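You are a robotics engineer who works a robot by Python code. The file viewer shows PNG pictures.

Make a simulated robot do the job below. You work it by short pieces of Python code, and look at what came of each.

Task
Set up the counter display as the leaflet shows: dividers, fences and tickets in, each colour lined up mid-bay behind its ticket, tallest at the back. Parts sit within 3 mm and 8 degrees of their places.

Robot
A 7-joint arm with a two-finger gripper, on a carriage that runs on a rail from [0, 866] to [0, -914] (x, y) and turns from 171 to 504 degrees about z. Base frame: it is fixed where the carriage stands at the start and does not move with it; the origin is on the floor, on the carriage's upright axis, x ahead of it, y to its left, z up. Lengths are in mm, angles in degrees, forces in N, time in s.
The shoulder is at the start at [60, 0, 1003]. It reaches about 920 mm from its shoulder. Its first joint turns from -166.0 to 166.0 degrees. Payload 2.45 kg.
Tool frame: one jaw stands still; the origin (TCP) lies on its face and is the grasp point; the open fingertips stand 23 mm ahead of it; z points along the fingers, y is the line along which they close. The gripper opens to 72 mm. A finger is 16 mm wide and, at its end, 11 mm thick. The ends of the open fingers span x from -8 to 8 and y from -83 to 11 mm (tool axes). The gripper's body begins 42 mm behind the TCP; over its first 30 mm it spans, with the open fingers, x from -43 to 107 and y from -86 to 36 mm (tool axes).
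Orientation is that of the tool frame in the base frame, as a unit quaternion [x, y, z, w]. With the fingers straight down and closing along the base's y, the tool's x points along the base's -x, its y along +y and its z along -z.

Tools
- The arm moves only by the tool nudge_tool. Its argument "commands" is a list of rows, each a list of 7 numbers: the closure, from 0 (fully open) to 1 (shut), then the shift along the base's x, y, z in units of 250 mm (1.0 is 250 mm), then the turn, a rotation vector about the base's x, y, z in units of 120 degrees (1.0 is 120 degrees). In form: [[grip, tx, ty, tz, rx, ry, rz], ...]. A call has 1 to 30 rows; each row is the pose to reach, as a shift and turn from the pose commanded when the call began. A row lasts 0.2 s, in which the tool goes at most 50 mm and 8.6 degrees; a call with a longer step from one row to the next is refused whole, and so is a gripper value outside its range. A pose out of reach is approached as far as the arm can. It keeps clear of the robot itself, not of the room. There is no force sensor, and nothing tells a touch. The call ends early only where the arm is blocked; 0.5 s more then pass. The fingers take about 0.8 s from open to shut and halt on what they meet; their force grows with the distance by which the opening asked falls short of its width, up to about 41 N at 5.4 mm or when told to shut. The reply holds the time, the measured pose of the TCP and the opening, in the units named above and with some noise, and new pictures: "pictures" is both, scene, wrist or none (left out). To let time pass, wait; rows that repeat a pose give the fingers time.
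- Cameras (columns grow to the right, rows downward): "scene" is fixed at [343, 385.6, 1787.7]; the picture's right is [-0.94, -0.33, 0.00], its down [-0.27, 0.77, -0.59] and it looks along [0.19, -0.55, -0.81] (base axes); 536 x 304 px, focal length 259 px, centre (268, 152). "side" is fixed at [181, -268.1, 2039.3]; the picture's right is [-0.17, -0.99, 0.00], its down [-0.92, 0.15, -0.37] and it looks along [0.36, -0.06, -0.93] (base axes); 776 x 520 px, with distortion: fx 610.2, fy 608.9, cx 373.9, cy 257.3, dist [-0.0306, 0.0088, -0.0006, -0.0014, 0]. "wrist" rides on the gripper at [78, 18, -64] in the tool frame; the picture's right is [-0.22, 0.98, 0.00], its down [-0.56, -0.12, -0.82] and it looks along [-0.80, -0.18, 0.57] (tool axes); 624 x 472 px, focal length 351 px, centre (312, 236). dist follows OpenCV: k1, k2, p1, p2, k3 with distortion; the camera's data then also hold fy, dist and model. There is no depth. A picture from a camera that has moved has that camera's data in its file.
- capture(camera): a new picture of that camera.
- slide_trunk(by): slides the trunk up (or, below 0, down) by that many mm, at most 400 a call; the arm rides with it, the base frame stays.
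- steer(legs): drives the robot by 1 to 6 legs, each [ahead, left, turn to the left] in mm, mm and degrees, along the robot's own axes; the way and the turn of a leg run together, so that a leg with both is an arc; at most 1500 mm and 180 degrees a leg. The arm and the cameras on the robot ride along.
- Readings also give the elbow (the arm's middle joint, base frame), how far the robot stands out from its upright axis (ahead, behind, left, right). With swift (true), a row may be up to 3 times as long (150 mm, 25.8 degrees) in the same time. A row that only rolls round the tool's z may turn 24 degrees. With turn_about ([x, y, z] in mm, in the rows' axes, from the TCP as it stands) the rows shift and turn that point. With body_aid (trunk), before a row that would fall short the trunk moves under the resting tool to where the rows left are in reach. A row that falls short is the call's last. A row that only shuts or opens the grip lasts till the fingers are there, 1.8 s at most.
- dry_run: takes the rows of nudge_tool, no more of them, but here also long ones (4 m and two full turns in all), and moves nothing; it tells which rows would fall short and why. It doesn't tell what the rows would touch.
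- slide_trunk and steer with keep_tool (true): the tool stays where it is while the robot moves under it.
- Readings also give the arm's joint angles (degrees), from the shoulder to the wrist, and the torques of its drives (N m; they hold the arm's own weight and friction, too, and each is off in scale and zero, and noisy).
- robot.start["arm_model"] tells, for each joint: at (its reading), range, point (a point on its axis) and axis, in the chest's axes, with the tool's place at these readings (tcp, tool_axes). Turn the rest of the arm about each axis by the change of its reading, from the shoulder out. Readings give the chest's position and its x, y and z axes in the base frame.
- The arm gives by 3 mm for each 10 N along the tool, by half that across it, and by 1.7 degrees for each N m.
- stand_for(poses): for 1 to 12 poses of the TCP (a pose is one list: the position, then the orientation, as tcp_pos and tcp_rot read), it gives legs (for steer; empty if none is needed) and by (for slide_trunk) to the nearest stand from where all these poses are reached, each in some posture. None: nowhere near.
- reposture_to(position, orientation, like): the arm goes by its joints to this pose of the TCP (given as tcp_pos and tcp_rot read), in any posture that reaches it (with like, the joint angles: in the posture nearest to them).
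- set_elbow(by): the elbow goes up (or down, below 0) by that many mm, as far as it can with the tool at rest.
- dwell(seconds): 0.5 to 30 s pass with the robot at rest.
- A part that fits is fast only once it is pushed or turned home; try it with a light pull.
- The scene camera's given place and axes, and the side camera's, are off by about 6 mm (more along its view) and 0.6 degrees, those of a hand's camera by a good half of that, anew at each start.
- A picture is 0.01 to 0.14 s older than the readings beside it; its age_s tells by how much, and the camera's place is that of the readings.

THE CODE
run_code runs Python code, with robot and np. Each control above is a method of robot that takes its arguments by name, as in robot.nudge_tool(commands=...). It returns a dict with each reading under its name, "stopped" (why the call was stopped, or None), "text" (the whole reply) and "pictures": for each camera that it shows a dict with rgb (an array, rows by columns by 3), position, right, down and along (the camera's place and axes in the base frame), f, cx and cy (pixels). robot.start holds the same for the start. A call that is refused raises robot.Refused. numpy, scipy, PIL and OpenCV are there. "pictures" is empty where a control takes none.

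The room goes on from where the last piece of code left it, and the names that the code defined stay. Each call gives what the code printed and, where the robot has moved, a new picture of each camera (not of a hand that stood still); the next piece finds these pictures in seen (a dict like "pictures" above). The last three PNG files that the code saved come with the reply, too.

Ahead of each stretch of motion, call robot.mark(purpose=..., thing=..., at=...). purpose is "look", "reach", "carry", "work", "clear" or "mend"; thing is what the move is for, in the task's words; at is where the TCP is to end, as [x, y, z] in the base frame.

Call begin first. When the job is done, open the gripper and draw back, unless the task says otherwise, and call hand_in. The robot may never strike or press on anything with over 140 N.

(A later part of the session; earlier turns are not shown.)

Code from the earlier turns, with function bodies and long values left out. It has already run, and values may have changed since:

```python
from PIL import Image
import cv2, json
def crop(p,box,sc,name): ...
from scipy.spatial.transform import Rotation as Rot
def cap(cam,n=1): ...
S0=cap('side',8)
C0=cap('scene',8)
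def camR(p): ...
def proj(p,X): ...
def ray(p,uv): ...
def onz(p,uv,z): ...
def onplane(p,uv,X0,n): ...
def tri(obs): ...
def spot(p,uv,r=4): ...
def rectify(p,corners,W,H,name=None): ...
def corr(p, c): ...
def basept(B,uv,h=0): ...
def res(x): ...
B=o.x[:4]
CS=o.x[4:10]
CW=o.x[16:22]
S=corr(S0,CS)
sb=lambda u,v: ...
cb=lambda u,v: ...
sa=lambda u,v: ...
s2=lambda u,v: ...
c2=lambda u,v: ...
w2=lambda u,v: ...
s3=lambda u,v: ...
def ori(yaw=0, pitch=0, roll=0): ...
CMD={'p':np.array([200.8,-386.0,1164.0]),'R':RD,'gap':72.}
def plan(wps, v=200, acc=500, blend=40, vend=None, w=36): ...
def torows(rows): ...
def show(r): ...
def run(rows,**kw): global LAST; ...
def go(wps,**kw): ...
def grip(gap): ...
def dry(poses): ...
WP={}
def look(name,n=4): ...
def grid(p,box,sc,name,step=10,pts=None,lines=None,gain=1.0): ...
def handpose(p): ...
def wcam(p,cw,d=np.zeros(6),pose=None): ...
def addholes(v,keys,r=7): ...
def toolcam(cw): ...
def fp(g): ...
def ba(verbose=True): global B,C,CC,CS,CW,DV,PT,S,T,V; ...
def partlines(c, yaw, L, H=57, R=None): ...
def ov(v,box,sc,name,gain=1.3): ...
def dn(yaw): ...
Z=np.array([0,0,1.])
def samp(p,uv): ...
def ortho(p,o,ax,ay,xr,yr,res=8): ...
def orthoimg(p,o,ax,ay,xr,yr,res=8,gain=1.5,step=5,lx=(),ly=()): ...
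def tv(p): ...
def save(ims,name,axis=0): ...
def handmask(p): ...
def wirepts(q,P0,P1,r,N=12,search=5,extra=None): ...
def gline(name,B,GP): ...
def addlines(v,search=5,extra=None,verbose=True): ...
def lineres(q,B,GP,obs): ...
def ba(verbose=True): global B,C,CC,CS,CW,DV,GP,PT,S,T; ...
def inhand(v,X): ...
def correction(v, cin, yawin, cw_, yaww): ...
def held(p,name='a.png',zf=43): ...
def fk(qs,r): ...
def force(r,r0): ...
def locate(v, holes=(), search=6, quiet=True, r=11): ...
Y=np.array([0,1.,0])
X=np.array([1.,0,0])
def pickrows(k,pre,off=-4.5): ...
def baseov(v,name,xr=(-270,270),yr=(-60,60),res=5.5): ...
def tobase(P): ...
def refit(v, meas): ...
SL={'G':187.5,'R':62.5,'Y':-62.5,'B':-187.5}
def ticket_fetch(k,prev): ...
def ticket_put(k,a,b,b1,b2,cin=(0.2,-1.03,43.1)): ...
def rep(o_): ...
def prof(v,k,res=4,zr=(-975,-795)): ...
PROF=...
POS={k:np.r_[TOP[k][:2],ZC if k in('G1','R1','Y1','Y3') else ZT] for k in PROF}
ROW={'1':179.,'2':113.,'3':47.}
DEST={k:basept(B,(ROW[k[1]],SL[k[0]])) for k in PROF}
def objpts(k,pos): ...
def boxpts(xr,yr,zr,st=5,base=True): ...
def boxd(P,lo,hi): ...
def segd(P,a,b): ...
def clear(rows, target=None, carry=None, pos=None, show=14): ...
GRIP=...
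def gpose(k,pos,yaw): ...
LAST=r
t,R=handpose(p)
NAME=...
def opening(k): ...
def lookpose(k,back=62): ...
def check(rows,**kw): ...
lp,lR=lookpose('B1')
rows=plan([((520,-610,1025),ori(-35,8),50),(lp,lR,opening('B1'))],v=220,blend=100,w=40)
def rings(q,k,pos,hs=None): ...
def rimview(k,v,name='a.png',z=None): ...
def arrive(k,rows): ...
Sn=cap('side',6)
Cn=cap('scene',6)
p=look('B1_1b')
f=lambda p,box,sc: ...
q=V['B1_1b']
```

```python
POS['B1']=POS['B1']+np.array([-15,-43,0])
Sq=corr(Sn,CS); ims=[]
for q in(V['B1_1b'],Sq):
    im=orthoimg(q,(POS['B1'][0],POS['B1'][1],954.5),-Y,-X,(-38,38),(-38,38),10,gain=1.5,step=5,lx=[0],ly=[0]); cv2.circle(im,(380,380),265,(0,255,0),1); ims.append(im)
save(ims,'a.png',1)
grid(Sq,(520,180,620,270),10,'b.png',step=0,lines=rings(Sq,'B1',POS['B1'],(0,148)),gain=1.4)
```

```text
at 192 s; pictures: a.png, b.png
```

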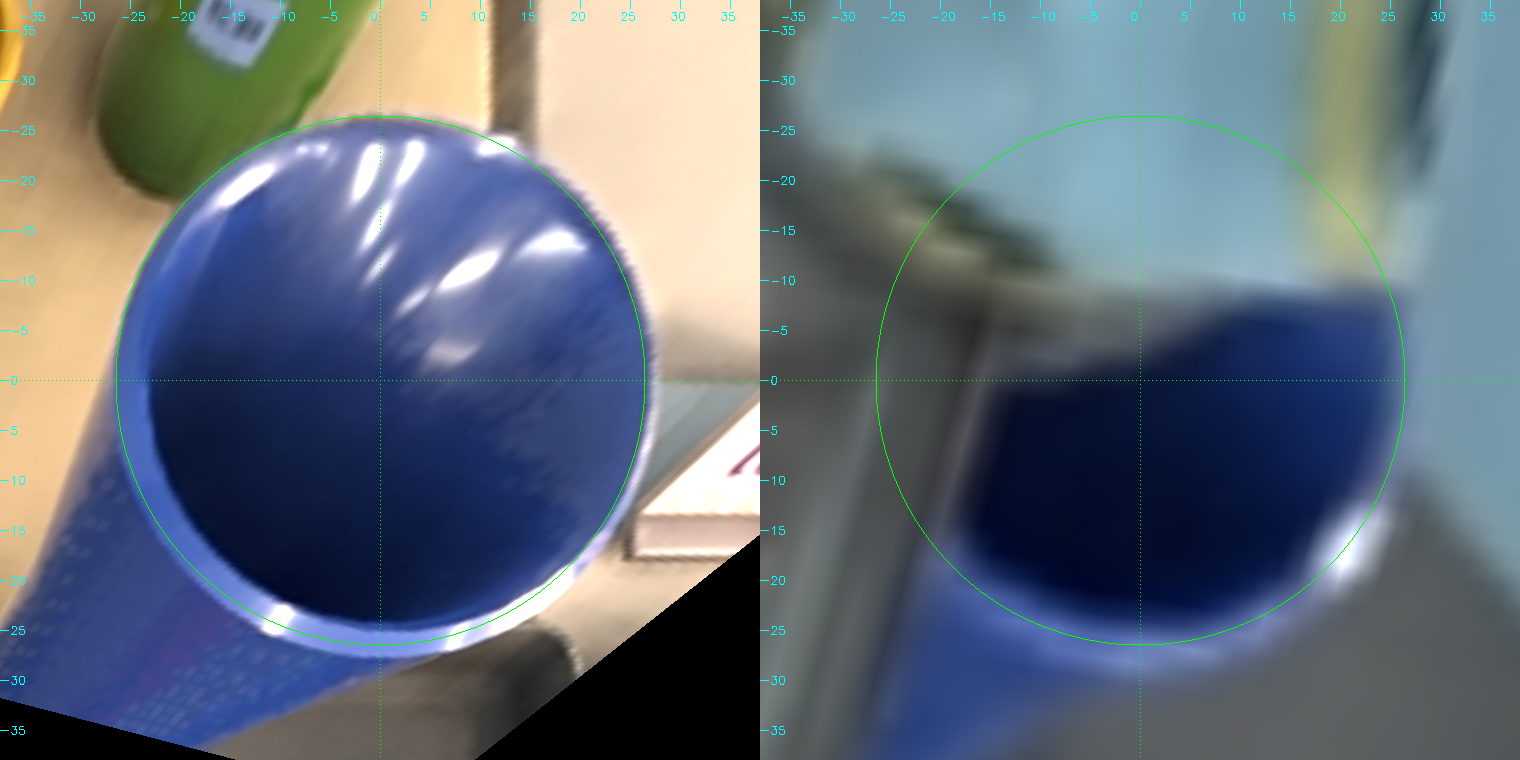

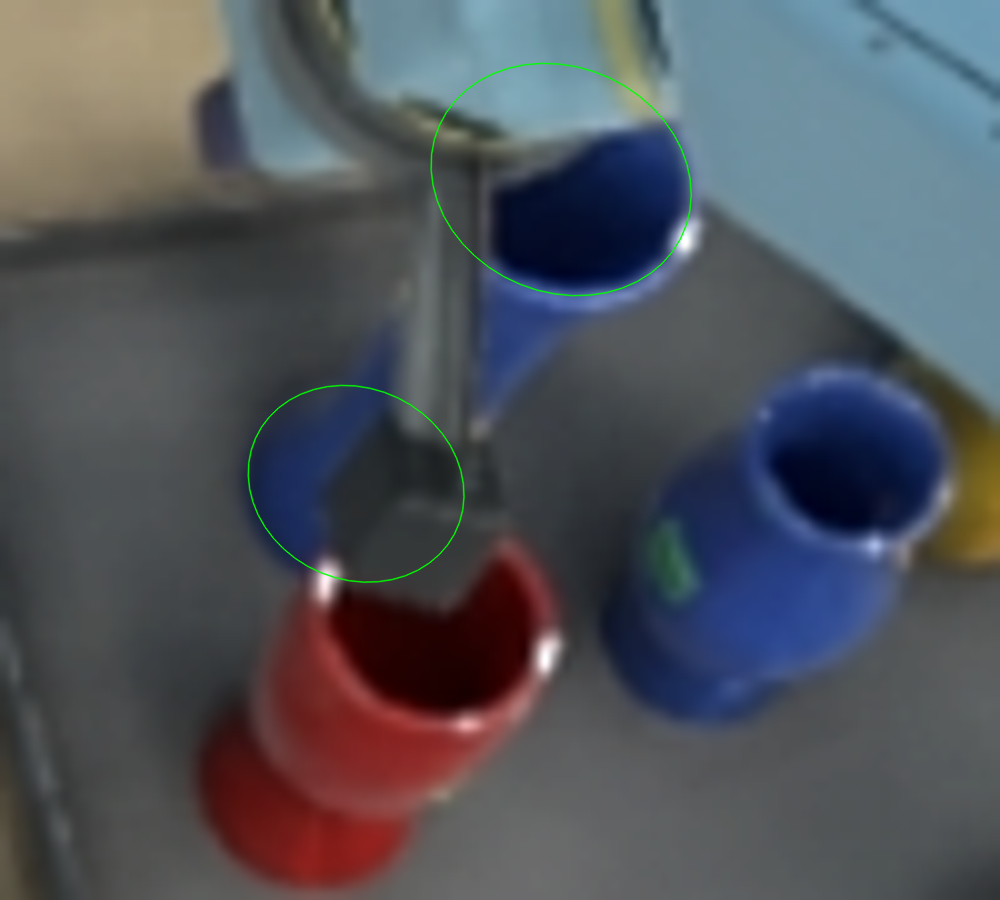

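```python
HOLD={}
def take(k,v,dx=0,dy=0,r=None,sq=4.0,via=True):
    POS[k]=POS[k]+np.array([dx,dy,0])
    if r: GRIP[k]=(GRIP[k][0],r)+GRIP[k][2:]
    off=WP[v]['cmd']['p']-V[v]['hand'][0]; g,R=gpose(k,POS[k],GRIP[k][4]); g=g+off
    robot.mark(purpose='reach',thing=NAME[k],at=g.round(1).tolist())
    wps=[(g+R.apply([0,5,-45]),R,opening(k),120),(g+R.apply([0,3.5,-10]),R,None,80),(g+R.apply([0,.2,0]),R,2*GRIP[k][1]+8,40)]
    rows=plan(wps,blend=15); clear(rows,target=k)
    run(rows+[(rows[-1][0],R,2*GRIP[k][1]-sq)])
    v=k+'_2'; p=look(v); V[v]=wcam(p,CW); t,Rh=V[v]['hand']
    HOLD[k]={'g':CMD['p'].copy(),'off':off,'cin':R.inv().apply(POS[k]-(CMD['p']-off)),'ax':R.inv().apply(Z)}
    grid(p,(0,0,500,380),2.6,'b.png',step=0,lines=rings(wcam(p,CW,pose=(CMD['p']-off,Rh)),k,POS[k]),gain=1.3)
PROF['B1'][-1]=(148,27)
take('B1','B1_1b',-0.7,-0.5,27)
```

```text
reach 575 
t 196.4 tcp [663.4, -730.9, 953.7] err [-0.19 -1.41 -1.42] rot err [ 0.08 -0.17  0.24] gap 51.8 stopped None
   q [26.4, 49.2, 18.8, 89.6, -29.3, 34.1, -7.6] tau [0.0, -26.93, 2.88, -7.07, -0.18, -0.24, -0.06] elbow [363.5, -723.0, 1335.1]
at 196 s; pictures: scene, wrist, side, b.png
```

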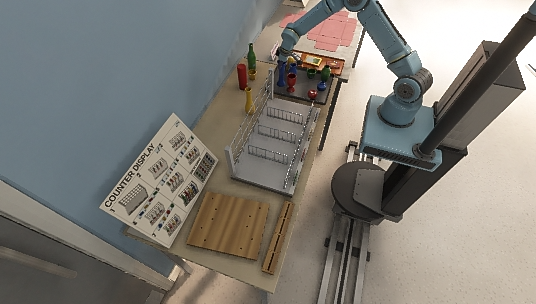

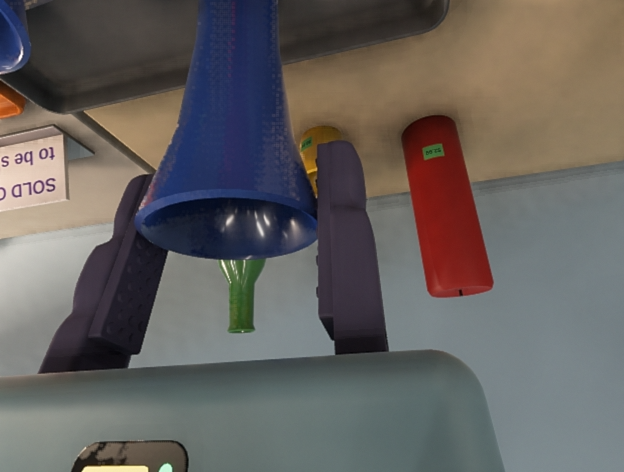

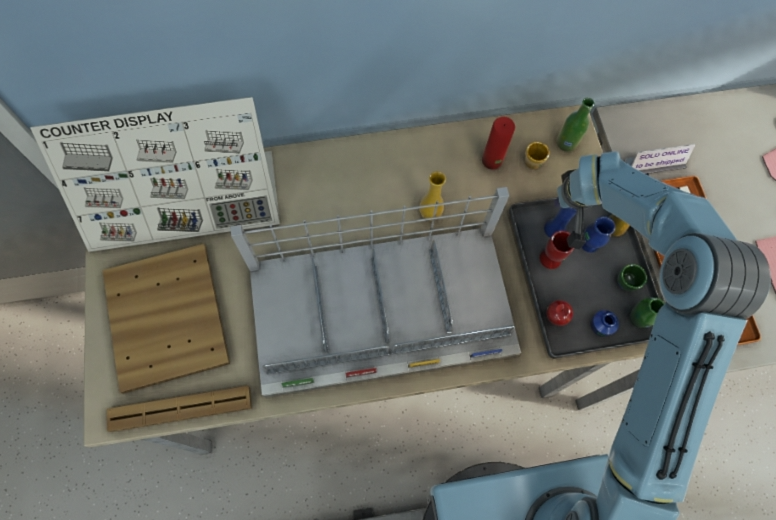

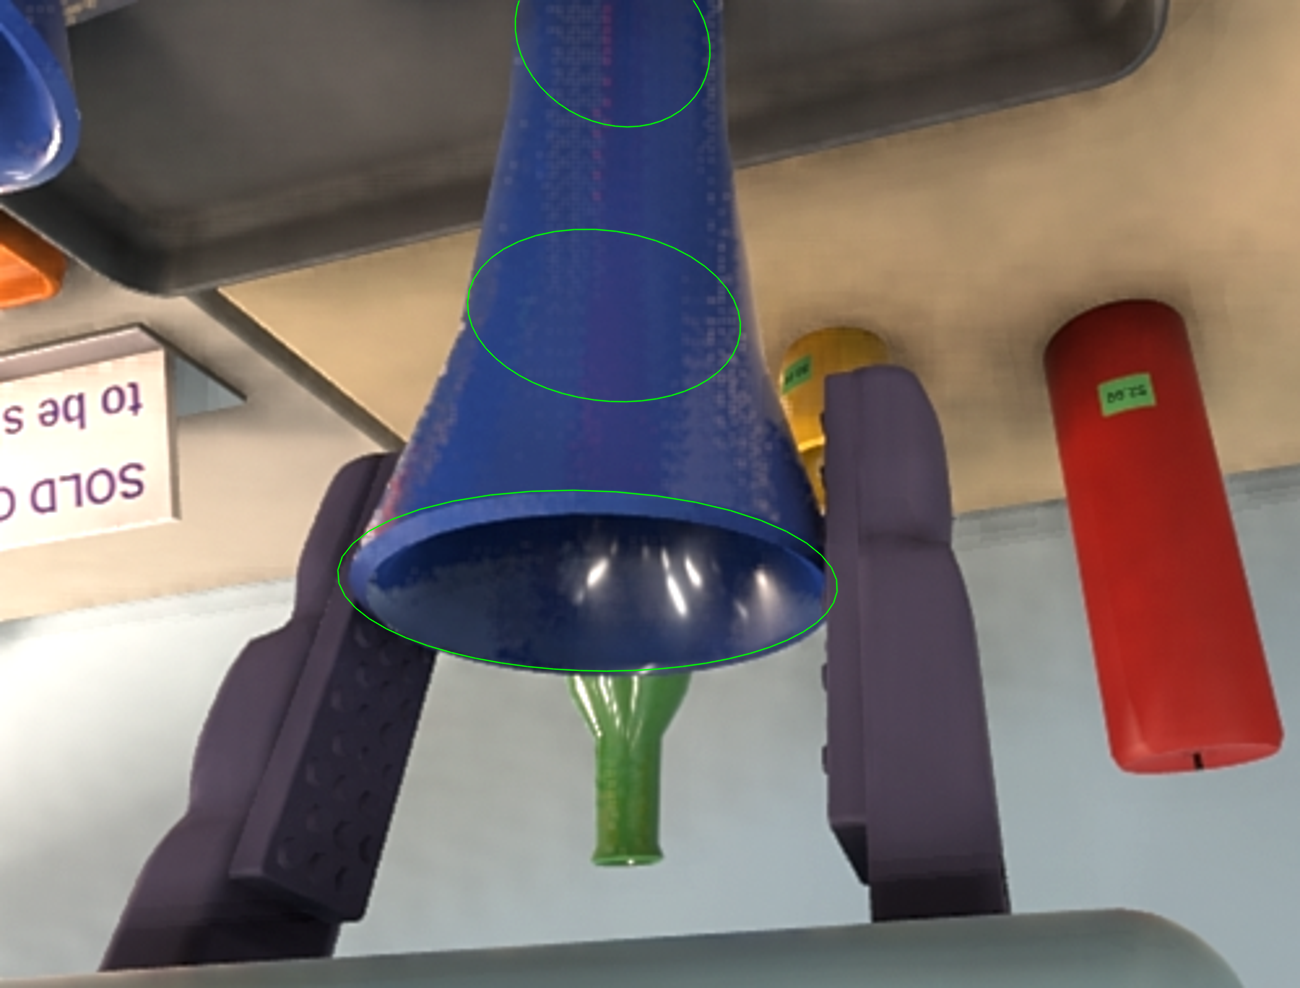

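```python
ERR=[]
def cmdoff():
    e=[WP[v]['cmd']['p']-V[v]['hand'][0] for v in WP if v in V and 'hand' in V[v] and '_' in v and v[-1] in '12']
    return np.mean(e,0)
def carryrows(k,lift,vias,over=0.7,hover=45):
    H=HOLD[k]; cin=H['cin'].copy(); cin[1]=-LAST['finger_gap']/2; H['cin']=cin
    R=ori(GRIP[k][5],GRIP[k][3]); off=cmdoff(); off[2]=H['off'][2]
    tgt=DEST[k]-R.apply(cin)+off; H['tgt']=tgt; H['R']=R; g=CMD['p'].copy()
    wps=[(g+12*Z,None,None,50),(g+lift*Z,None,None,170)]
    for v_ in vias:
        Rv=ori(v_[3],GRIP[k][3]); wps.append((np.array(v_[:3],float)-Rv.apply(cin),Rv))
    wps+=[(tgt+hover*Z,R),(tgt+8*Z,None,None,110),(tgt-over*Z,None,None,22)]
    rows=plan(wps,v=210,acc=400,blend=45,w=38); print('off',off,'tgt',tgt)
    clear([r_ for r_ in rows[:-1] if np.linalg.norm(r_[0]-tgt)>3],carry=(k,cin,H['ax'])); return rows
def carry(k,rows):
    robot.mark(purpose='carry',thing=NAME[k],at=HOLD[k]['tgt'].round(1).tolist())
    i=len(rows)
    run(rows); v=k+'_3'; p=look(v); V[v]=wcam(p,CW); t,Rh=V[v]['hand']
    print('hand-cmd+off',t-CMD['p']+cmdoff(),'foot',t+Rh.apply(HOLD[k]['cin'])-DEST[k])
    a=WP[k+'_2']['rgb'][:380,40:460]; b=p['rgb'][:380,40:460]
    im=np.concatenate([a,b],1); Image.fromarray(im).resize((1512,684),Image.BICUBIC).save('b.png')
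rows=carryrows('B1',105,[(612,-665,925,0),(612,-580,915,0)])
print(robot.dry_run(commands=torows(rows[-30:]))['text'],len(rows))
```

```text
off [0.36 0.79 0.69] tgt [ 620.1  -504.26  983.59]
  reach 583 R2-held 13
every row is in reach 23
at 196 s; pictures: scene, wrist, side
```

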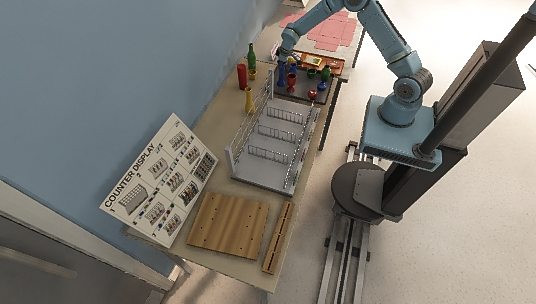

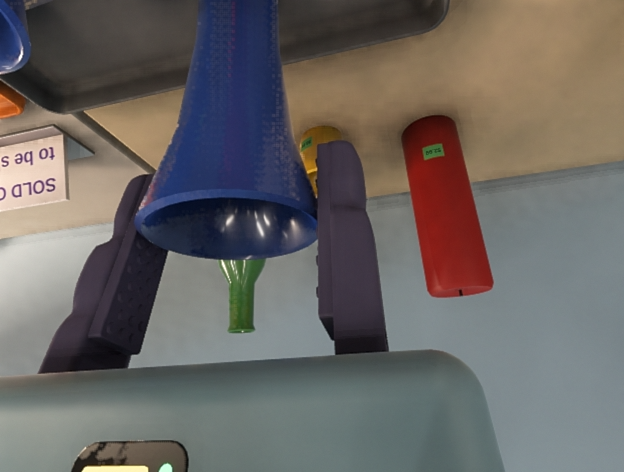

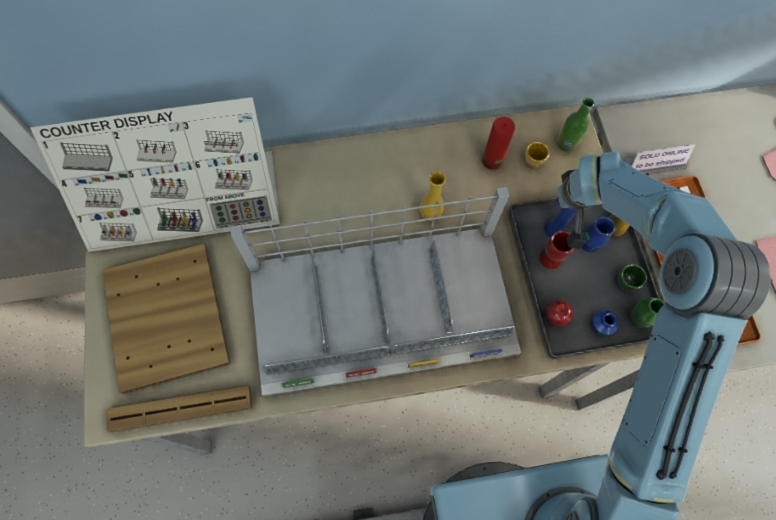

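```python
rows=carryrows('B1',122,[(612,-665,935,0),(612,-580,920,0)],over=-5)
carry('B1',rows)
```

```text
off [0.36 0.79 0.69] tgt [ 620.1  -504.26  983.59]
  reach 586 
t 201.2 tcp [621.1, -506.6, 988.7] err [ 1.   -2.34  0.11] rot err [ 0.21 -0.17  0.14] gap 51.3 stopped None
   q [0.4, 39.5, 13.3, 102.0, -32.2, 30.1, 22.1] tau [-0.21, -24.83, 1.78, -7.01, -0.15, -0.2, -0.05] elbow [344.0, -578.3, 1387.7]
hand-cmd+off [ 0.3  -0.46  0.55] foot [0.92 0.1  5.29]
at 201 s; pictures: scene, wrist, side, b.png
```

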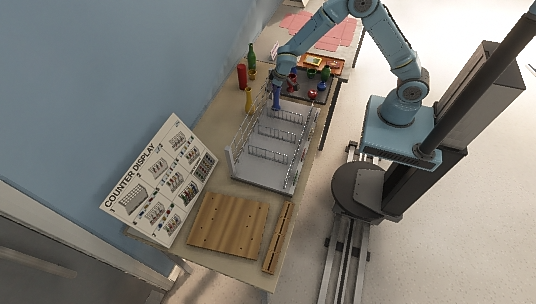

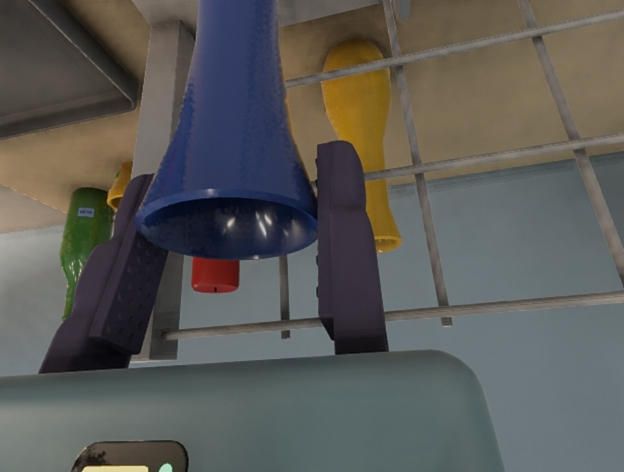

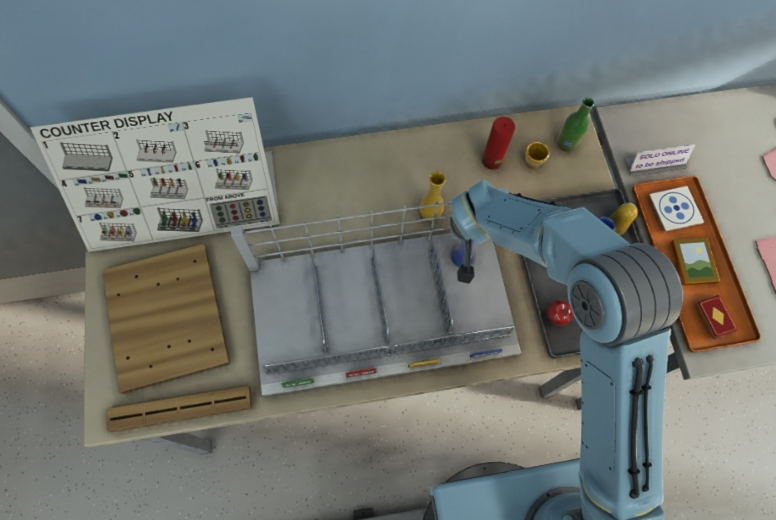

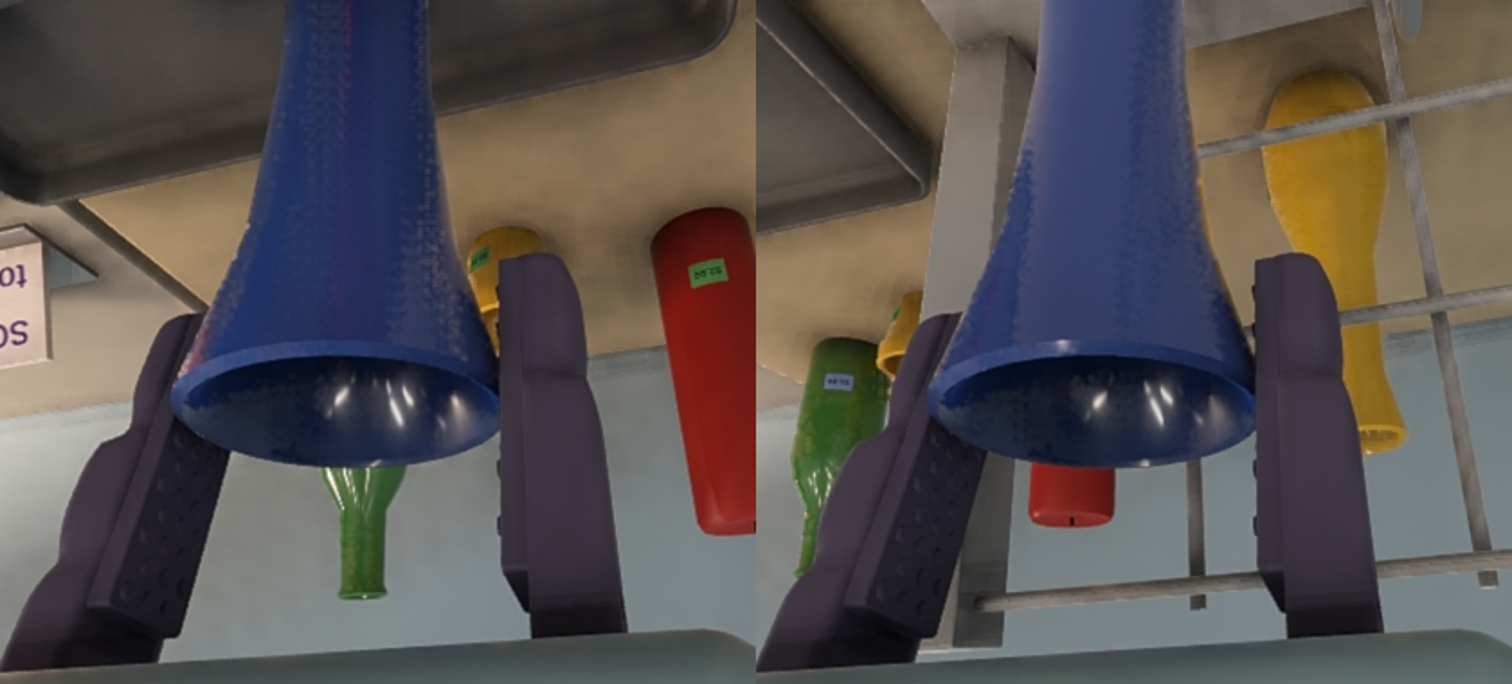

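```python
def setdown(k,dz=-1.2,use=True,gain=1.0):
    v=k+'_3'; H=HOLD[k]; e=np.zeros(3)
    if use:
        locate(v,[],quiet=False); t,Rh=V[v]['hand']; e=basept(B,(ROW[k[1]],SL[k[0]]))-(t+Rh.apply(H['cin'])); print('foot error by grid',-e); e[2]=0; e=np.clip(e*gain,-2.5,2.5)
    tgt=H['tgt']+e; H['tgt']=tgt; r0=LAST; H['r0']=r0
    r=go([(tgt+dz*Z,None,None,18)]); print('force',force(r,r0)[:3])
    v=k+'_4'; p=look(v); V[v]=wcam(p,CW); t,Rh=V[v]['hand']; print('hand-cmd+off',t-CMD['p']+cmdoff(),'foot',t+Rh.apply(H['cin'])-DEST[k])
    if use: locate(v,[])
    a=WP[k+'_3']['rgb'][:380,40:460]; b=p['rgb'][:380,40:460]
    Image.fromarray(np.concatenate([a,b],1)).resize((1260,570),Image.BICUBIC).save('b.png')
setdown('B1')
```

```text
B1_3 v4 9 2.0; B1_3 v5 13 1.25; B1_3 h0 11 -0.43; B1_3 h1 9 -1.5; B1_3 h2 8 -1.7; 
B1_3 v4 9 0.1; B1_3 v5 13 -0.25; B1_3 v6 7 -0.5; B1_3 h0 10 0.47; B1_3 h1 9 -0.2; B1_3 h2 8 -0.05; 
B1_3 n 56 0 chi2 30.5 d [-0.33  0.5  -0.67  0.05 -0.16 -0.01] hand [ 619.72 -505.01  987.6 ] -cmd [-0.38 -0.75 -0.98] [ 0.27 -0.38  0.08] sd [0.16 0.11 0.09 0.04 0.09 0.07]
foot error by grid [1.9  1.04 4.6 ]
t 204.8 tcp [618.5, -505.4, 983.5] err [ 0.3  -0.11  1.11] rot err [ 0.2  -0.29  0.26] gap 51.3 stopped None
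   q [0.2, 39.7, 12.8, 102.6, -32.3, 29.0, 22.6] tau [-0.86, -20.07, 0.89, -3.24, -0.02, 0.3, -0.04] elbow [344.1, -581.4, 1386.8]
force [ 4.68 -0.07  9.21]
hand-cmd+off [1.06 0.86 2.78] foot [0.42 0.31 1.33]


B1_4 n 49 0 chi2 33.5 d [ 0.08 -0.26  0.11  0.08 -0.13  0.03] hand [ 618.98 -505.48  984.41] -cmd [ 0.78 -0.19  2.02] [ 0.27 -0.57  0.28] sd [0.21 0.13 0.09 0.04 0.09 0.08]
at 205 s; pictures: scene, wrist, side, b.png
```

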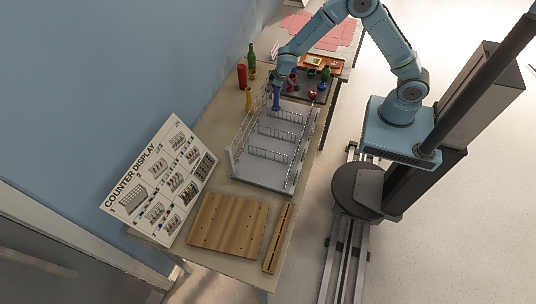

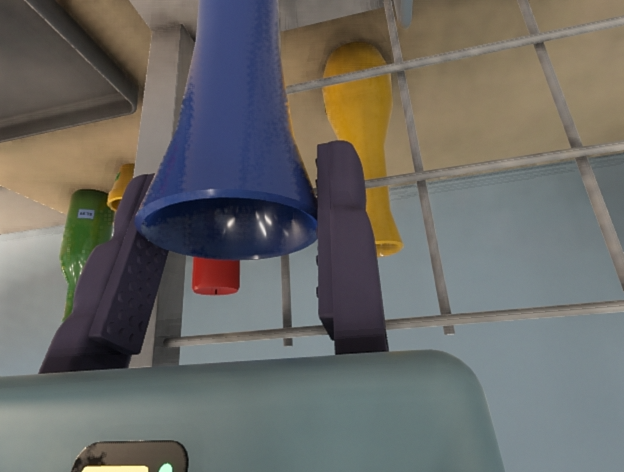

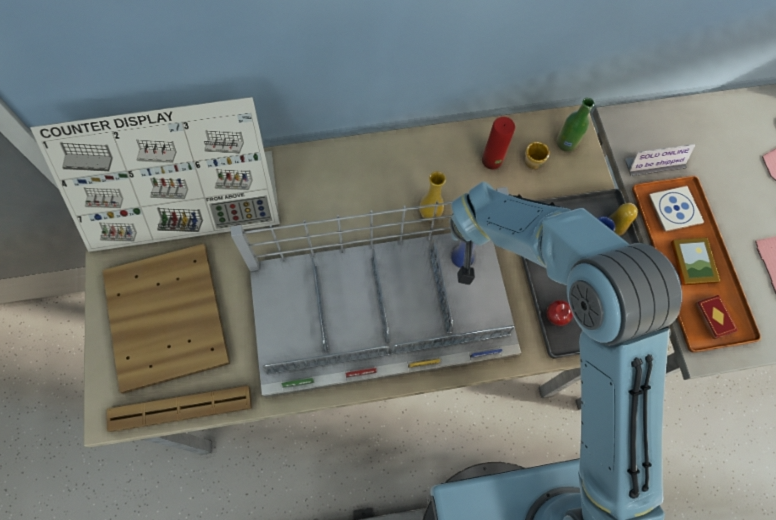

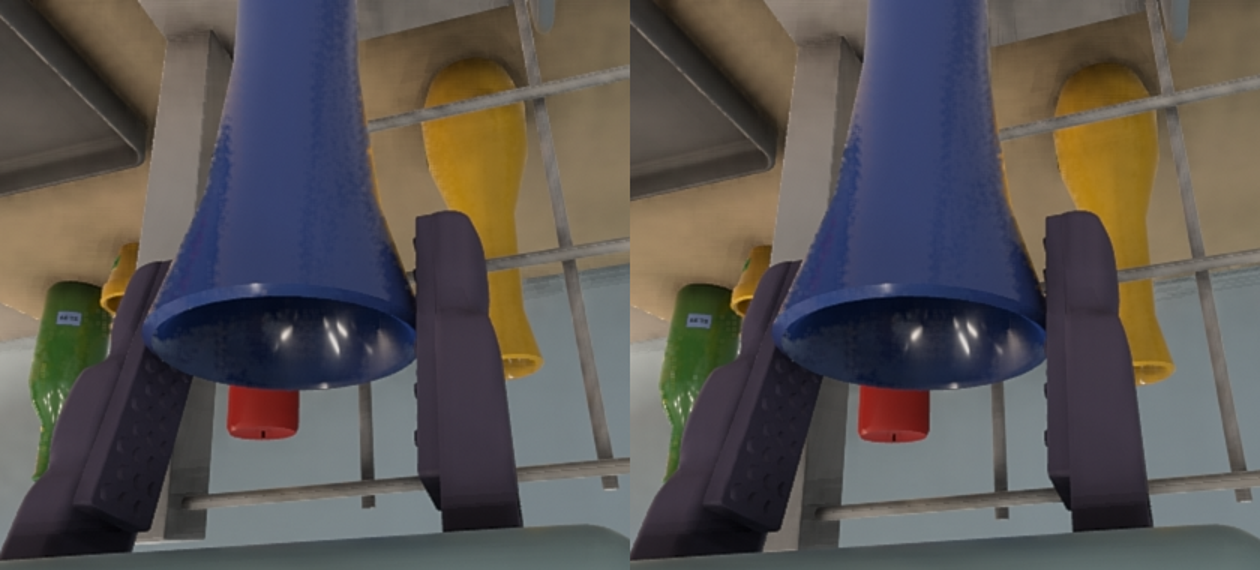

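```python
def release(k,ease=1.5):
    R=CMD['R']; s=CMD['p']+ease*Z; gp=min(72,LAST['finger_gap']+12)
    robot.mark(purpose='clear',thing=NAME[k],at=(s+R.apply([0,4,-55])).round(1).tolist())
    run([(s,R,CMD['gap']+(gp-CMD['gap'])*.5),(s,R,gp)]); POS[k]=DEST[k].copy()
    return [(s+R.apply([0,3.5,-5]),R,gp,40),(s+R.apply([0,4,-48]),R,gp,150)]
s=CMD['p'].copy()
lp,lR=lookpose('R1'); POS['B1']=DEST['B1'].copy()
def preview(k,wps,**kw):
    R=CMD['R']; s=CMD['p']+1.5*Z; gp=min(72,LAST['finger_gap']+12); keep=CMD['gap']; CMD['gap']=gp
    rows=plan([(s+R.apply([0,3.5,-5]),R,gp,40),(s+R.apply([0,4,-48]),R,gp,150)]+wps,**kw); CMD['gap']=keep
    pos=dict(POS); pos[k]=DEST[k]; check(rows[3:],pos=pos)
wps=[((640,-540,1085),ori(2,20)),((790,-630,1075),ori(6,35),opening('R1')),(lp,lR,None,150)]
preview('B1',wps,v=220,blend=60)
```

```text
rows 15
  reach 658 grid-body 5
every row is in reach
at 205 s; pictures: scene, wrist, side
```

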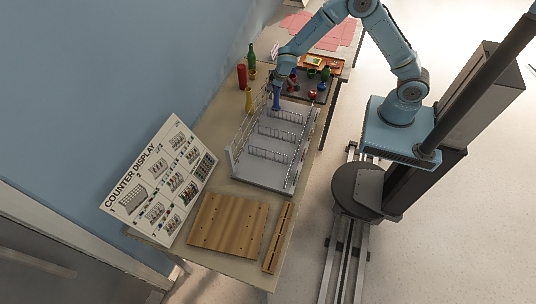

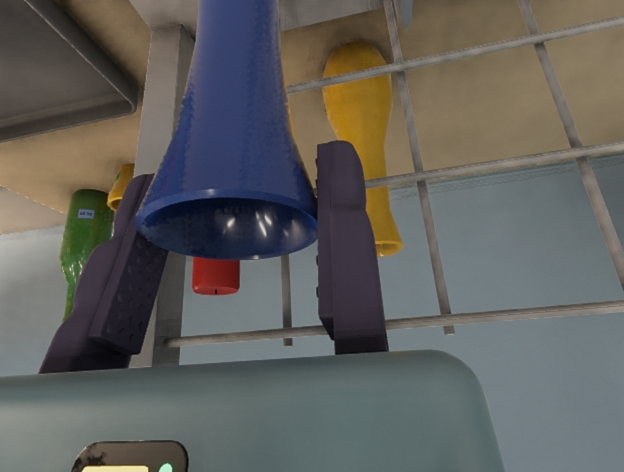

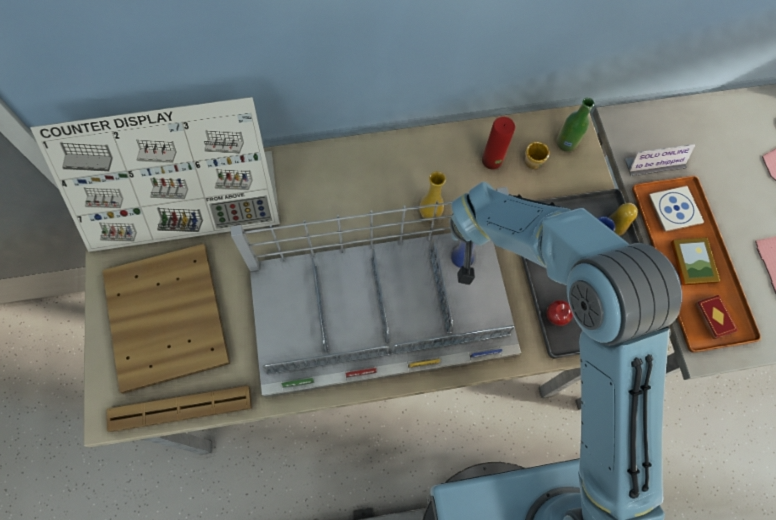

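```python
GRIP['R1']=(122,24,2,35,18,6); lp,lR=lookpose('R1')
wps=[((630,-560,1075),ori(5,20)),((790,-660,1070),ori(18,35),opening('R1')),(lp,lR,None,150)]
preview('B1',wps,v=220,blend=60); print(lp)
```

```text
rows 15
  reach 662 
every row is in reach
[ 815.06 -642.57  978.13]
at 205 s; pictures: scene, wrist, side
```

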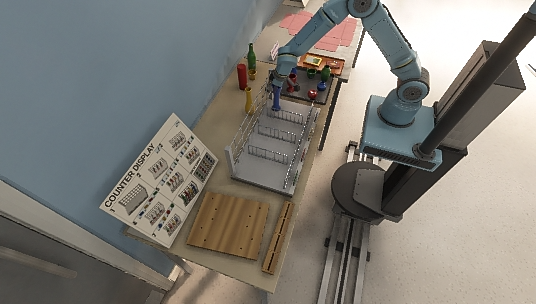

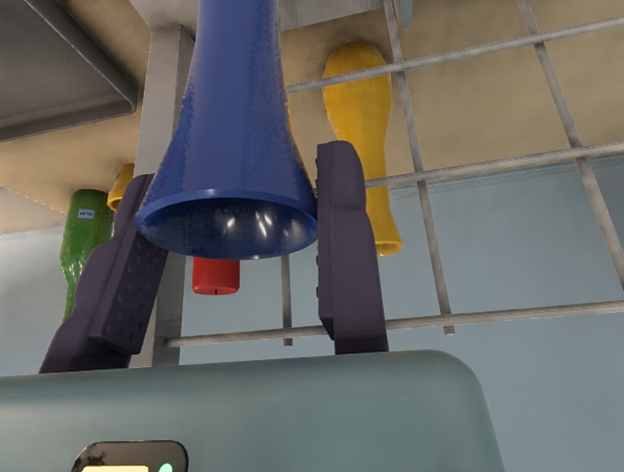

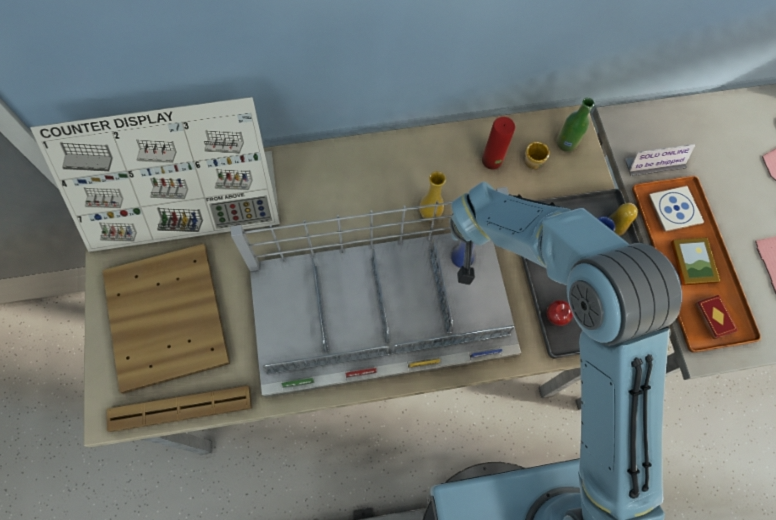

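```python
pre=release('B1'); arrive('R1',plan(pre+wps,v=220,blend=60))
```

```text
t 205.5 tcp [616.6, -506.5, 983.6] err [-1.6  -1.21 -0.29] rot err [ 0.03 -0.06 -0.23] gap 63.3 stopped None
   q [-0.2, 39.7, 12.5, 102.4, -32.3, 29.6, 22.9] tau [-0.21, -24.28, 1.6, -6.56, -0.11, -0.16, -0.07] elbow [348.2, -576.0, 1385.0]
t 209.6 tcp [815.6, -642.9, 977.9] err [ 0.54 -0.33 -0.23] rot err [ 0.35  0.09 -0.4 ] gap 63.3 stopped None
   q [22.4, 63.2, 32.1, 63.6, -31.1, 31.4, -22.1] tau [-0.67, -31.81, 4.01, -6.95, -0.04, -0.68, -0.03] elbow [416.1, -710.6, 1251.7]
at 210 s; pictures: scene, wrist, side, a.png, b.png
```

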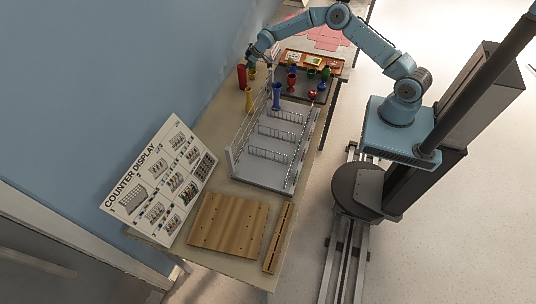

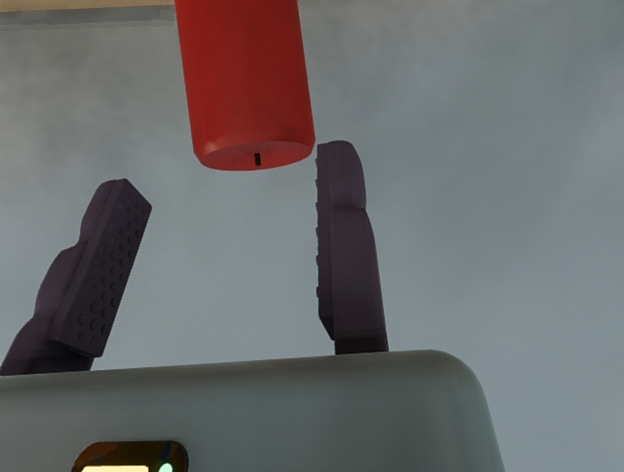

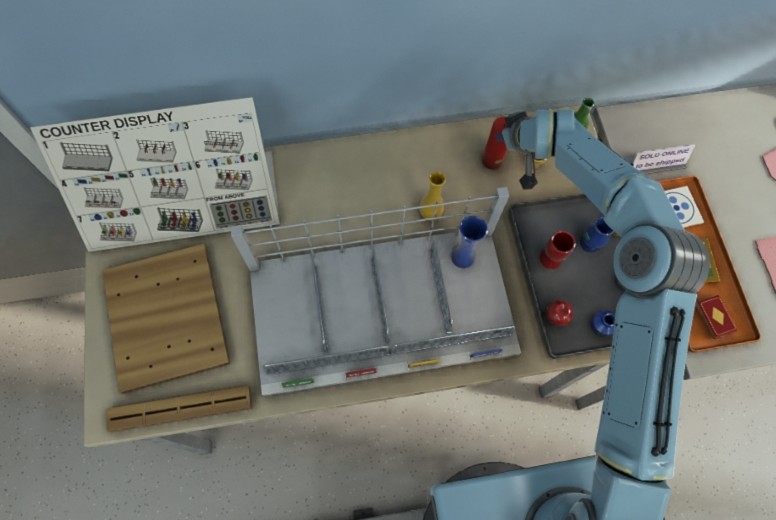

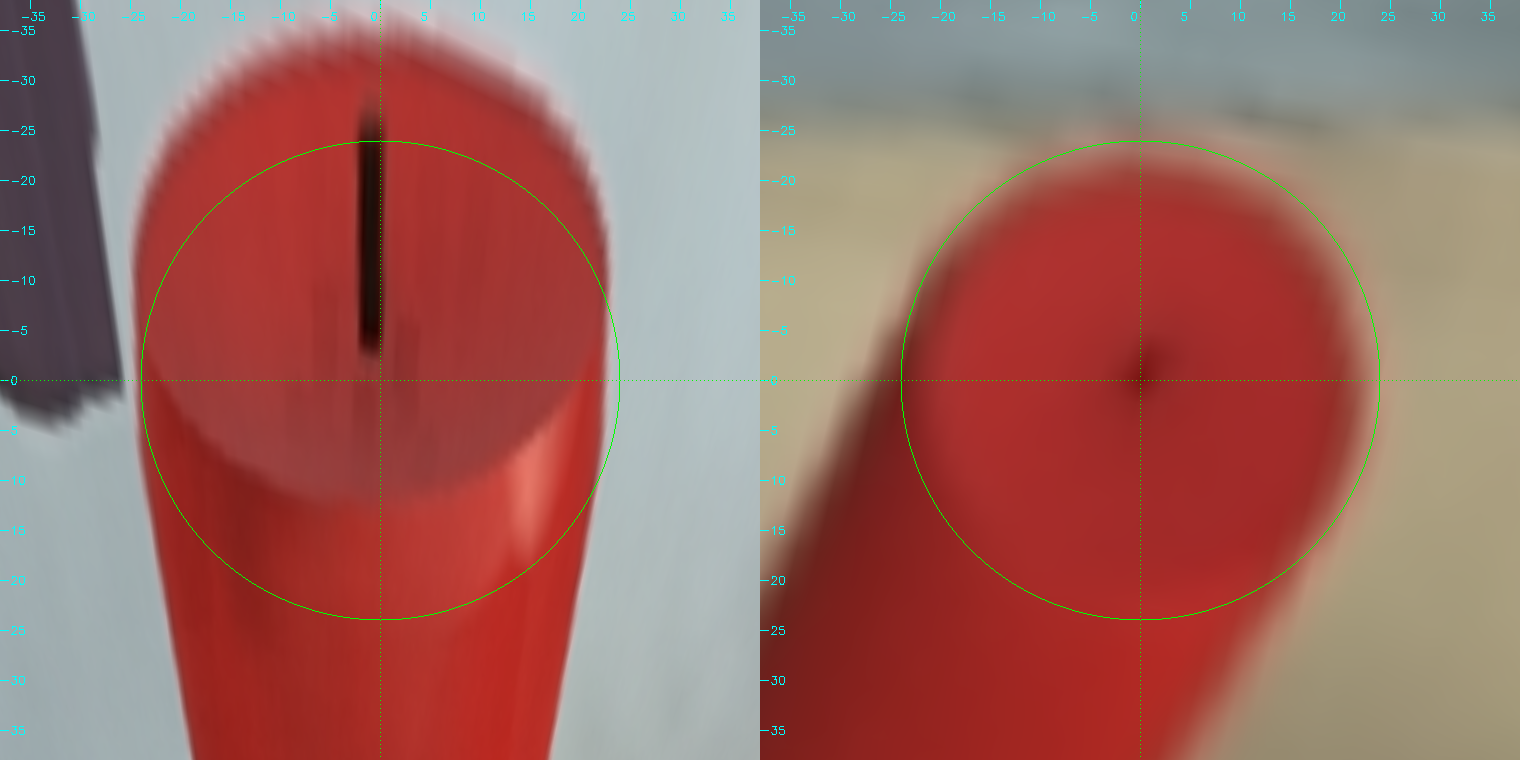

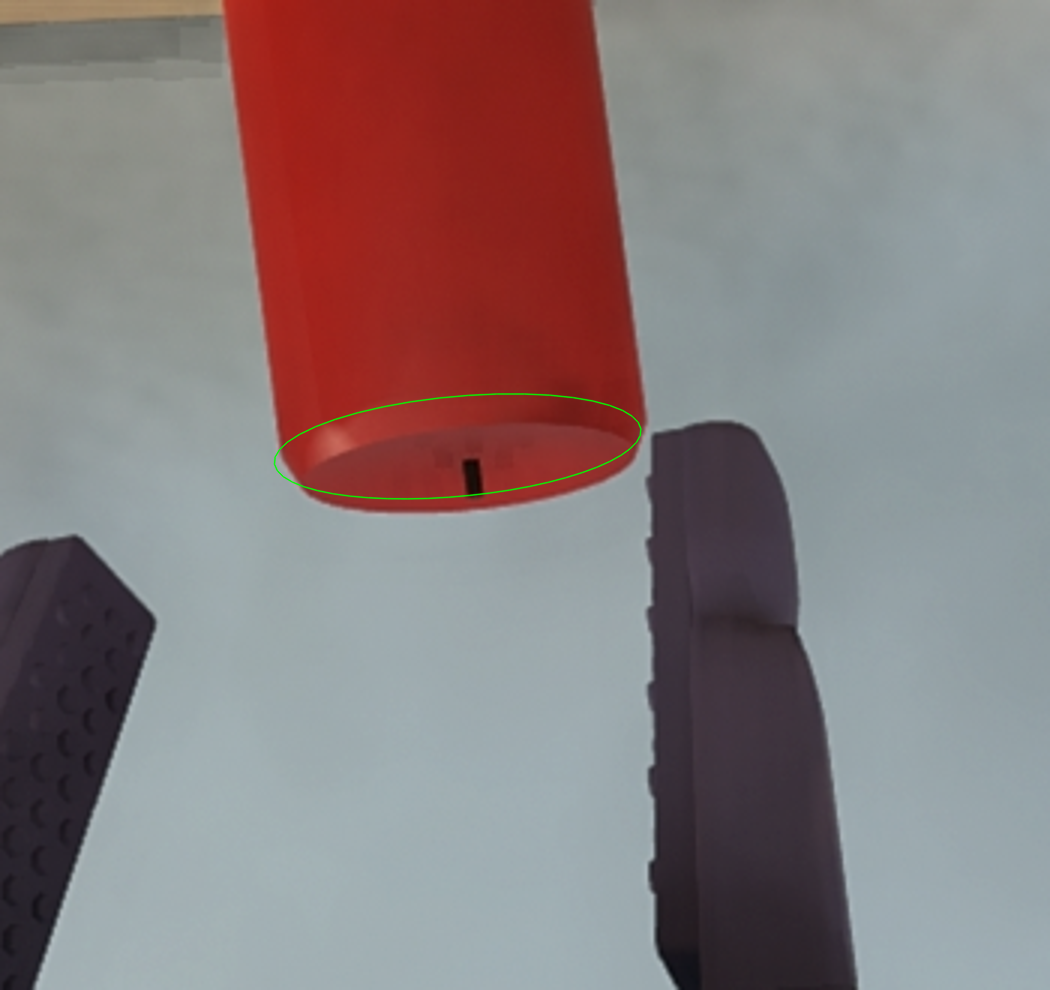

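```python
def planview(name='c.png',keys=None):
    Sn=cap('side',5); q=corr(Sn,CS); ims=[]
    for k in keys:
        z=DEST[k][2]+PROF[k][-1][0]+1.3; c=basept(B,(ROW[k[1]],SL[k[0]]))
        im=orthoimg(q,(c[0],c[1],z),-Y,-X,(-38,38),(-38,38),5,gain=1.5,step=10,lx=[0],ly=[0]); cv2.circle(im,(190,190),int(PROF[k][-1][1]*5),(0,255,0),1); cv2.putText(im,k,(330,370),0,.6,(255,255,255),1); ims.append(im)
    while len(ims)%4 and len(ims)>4: ims.append(ims[0]*0)
    save([np.concatenate(ims[i:i+4],1) for i in range(0,len(ims),4)],name)
planview(keys=['B1'])
PROF['R1']=[(0,23.4),(141,23.4),(144.8,22)]
take('R1','R1_1',-0.8,1.0,23.3)
for k in DEST: DEST[k][2]=B[2]+1.2
rows=carryrows('R1',70,[(815,-630,1045,14),(650,-360,1045,8),(612,-285,985,6)],over=-4.5)
print(robot.dry_run(commands=torows(rows[::2]))['text'],len(rows))
```

```text
reach 695 R1-body 13
t 213.6 tcp [848.2, -636.7, 926.8] err [-1.19 -0.78 -0.92] rot err [0.24 0.15 0.3 ] gap 46.4 stopped None
   q [18.5, 72.9, 32.2, 49.7, -32.0, 35.6, -27.0] tau [-0.99, -33.77, 3.82, -7.16, 0.05, -0.64, 0.01] elbow [443.7, -691.6, 1184.9]
off [0.29 0.38 0.38] tgt [ 617.37 -257.61  960.18]
  reach 694 grid-held 12
every row is in reach 25
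at 214 s; pictures: scene, wrist, side, c.png, b.png
```

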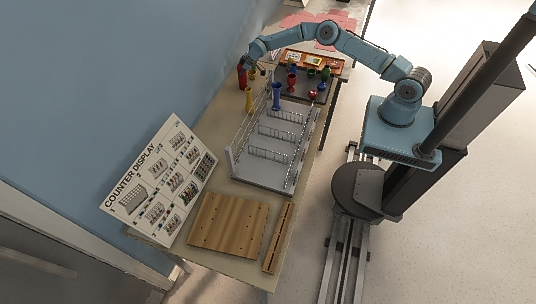

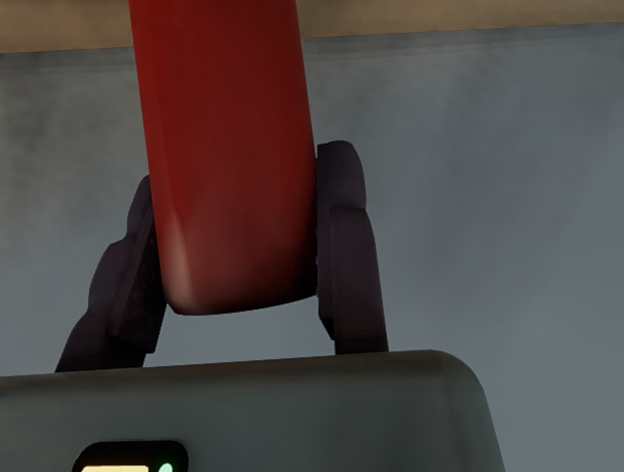

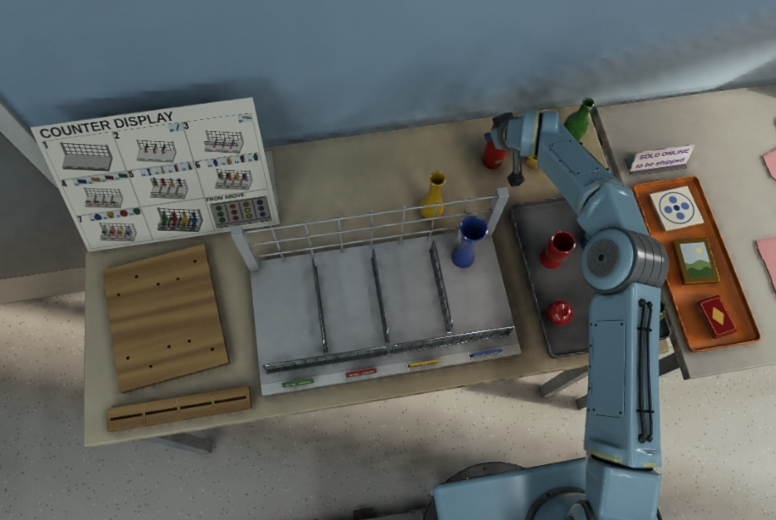

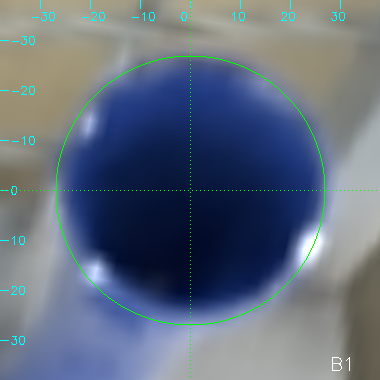

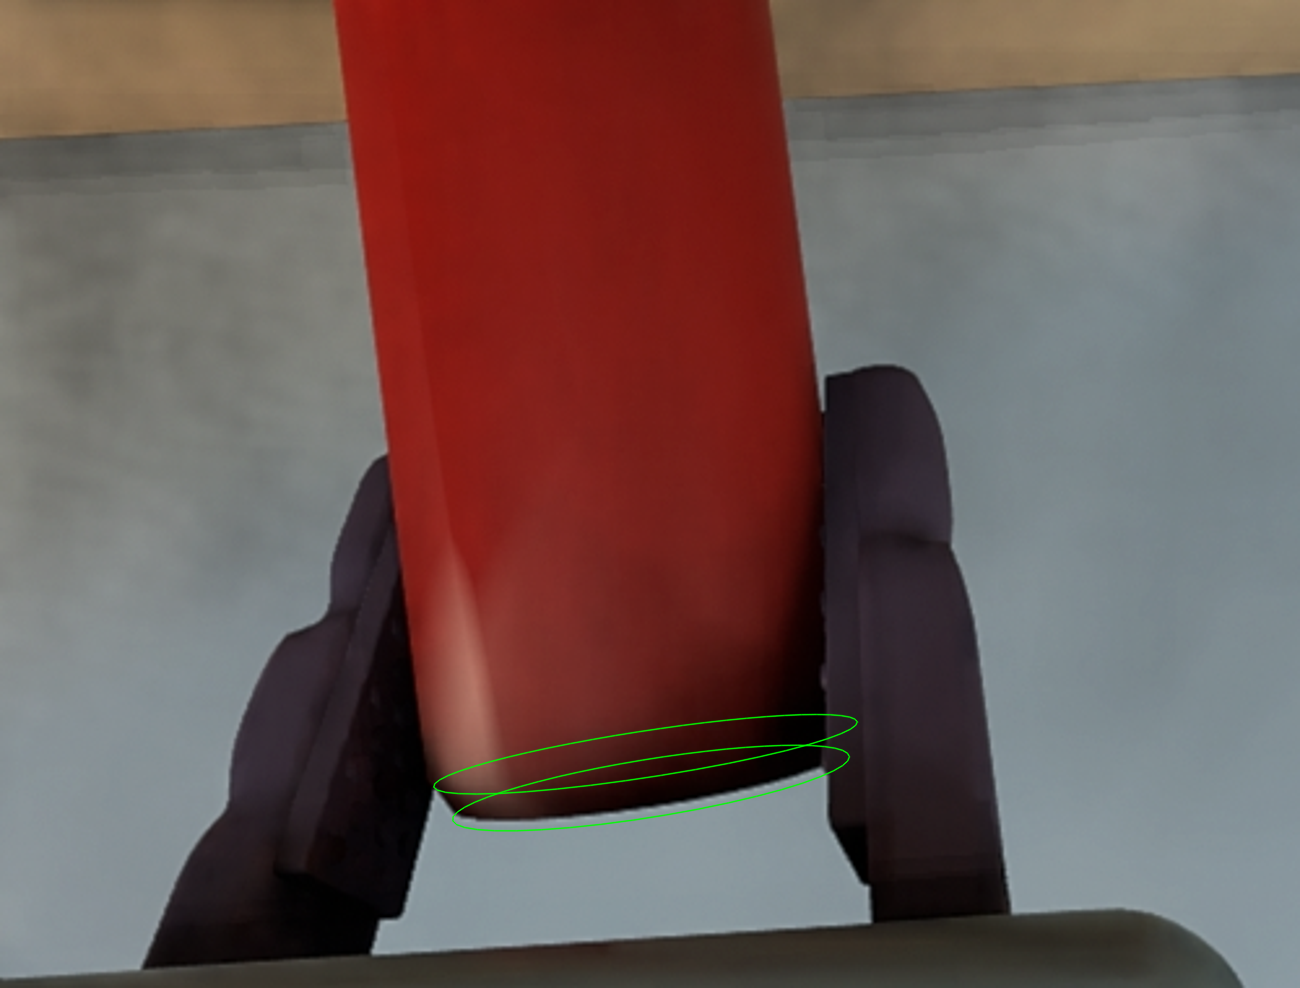

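```python
rows=carryrows('R1',70,[(815,-630,1052,14),(612,-310,1052,7),(612,-284,960,6)],over=-4.5)
carry('R1',rows)
```

```text
off [0.29 0.38 0.38] tgt [ 617.37 -257.61  960.18]
  reach 695 
t 219.2 tcp [617.9, -258.9, 964.5] err [ 0.53 -1.29 -0.18] rot err [ 0.25 -0.08  0.09] gap 46.4 stopped None
   q [-41.1, 47.7, -9.6, 94.9, -59.0, 13.8, 79.4] tau [-0.18, -28.96, -1.71, -7.26, -0.26, 0.0, -0.17] elbow [308.7, -376.9, 1344.8]
hand-cmd+off [ 0.64 -0.39  0.27] foot [0.96 0.12 4.41]
at 219 s; pictures: scene, wrist, side, b.png
```

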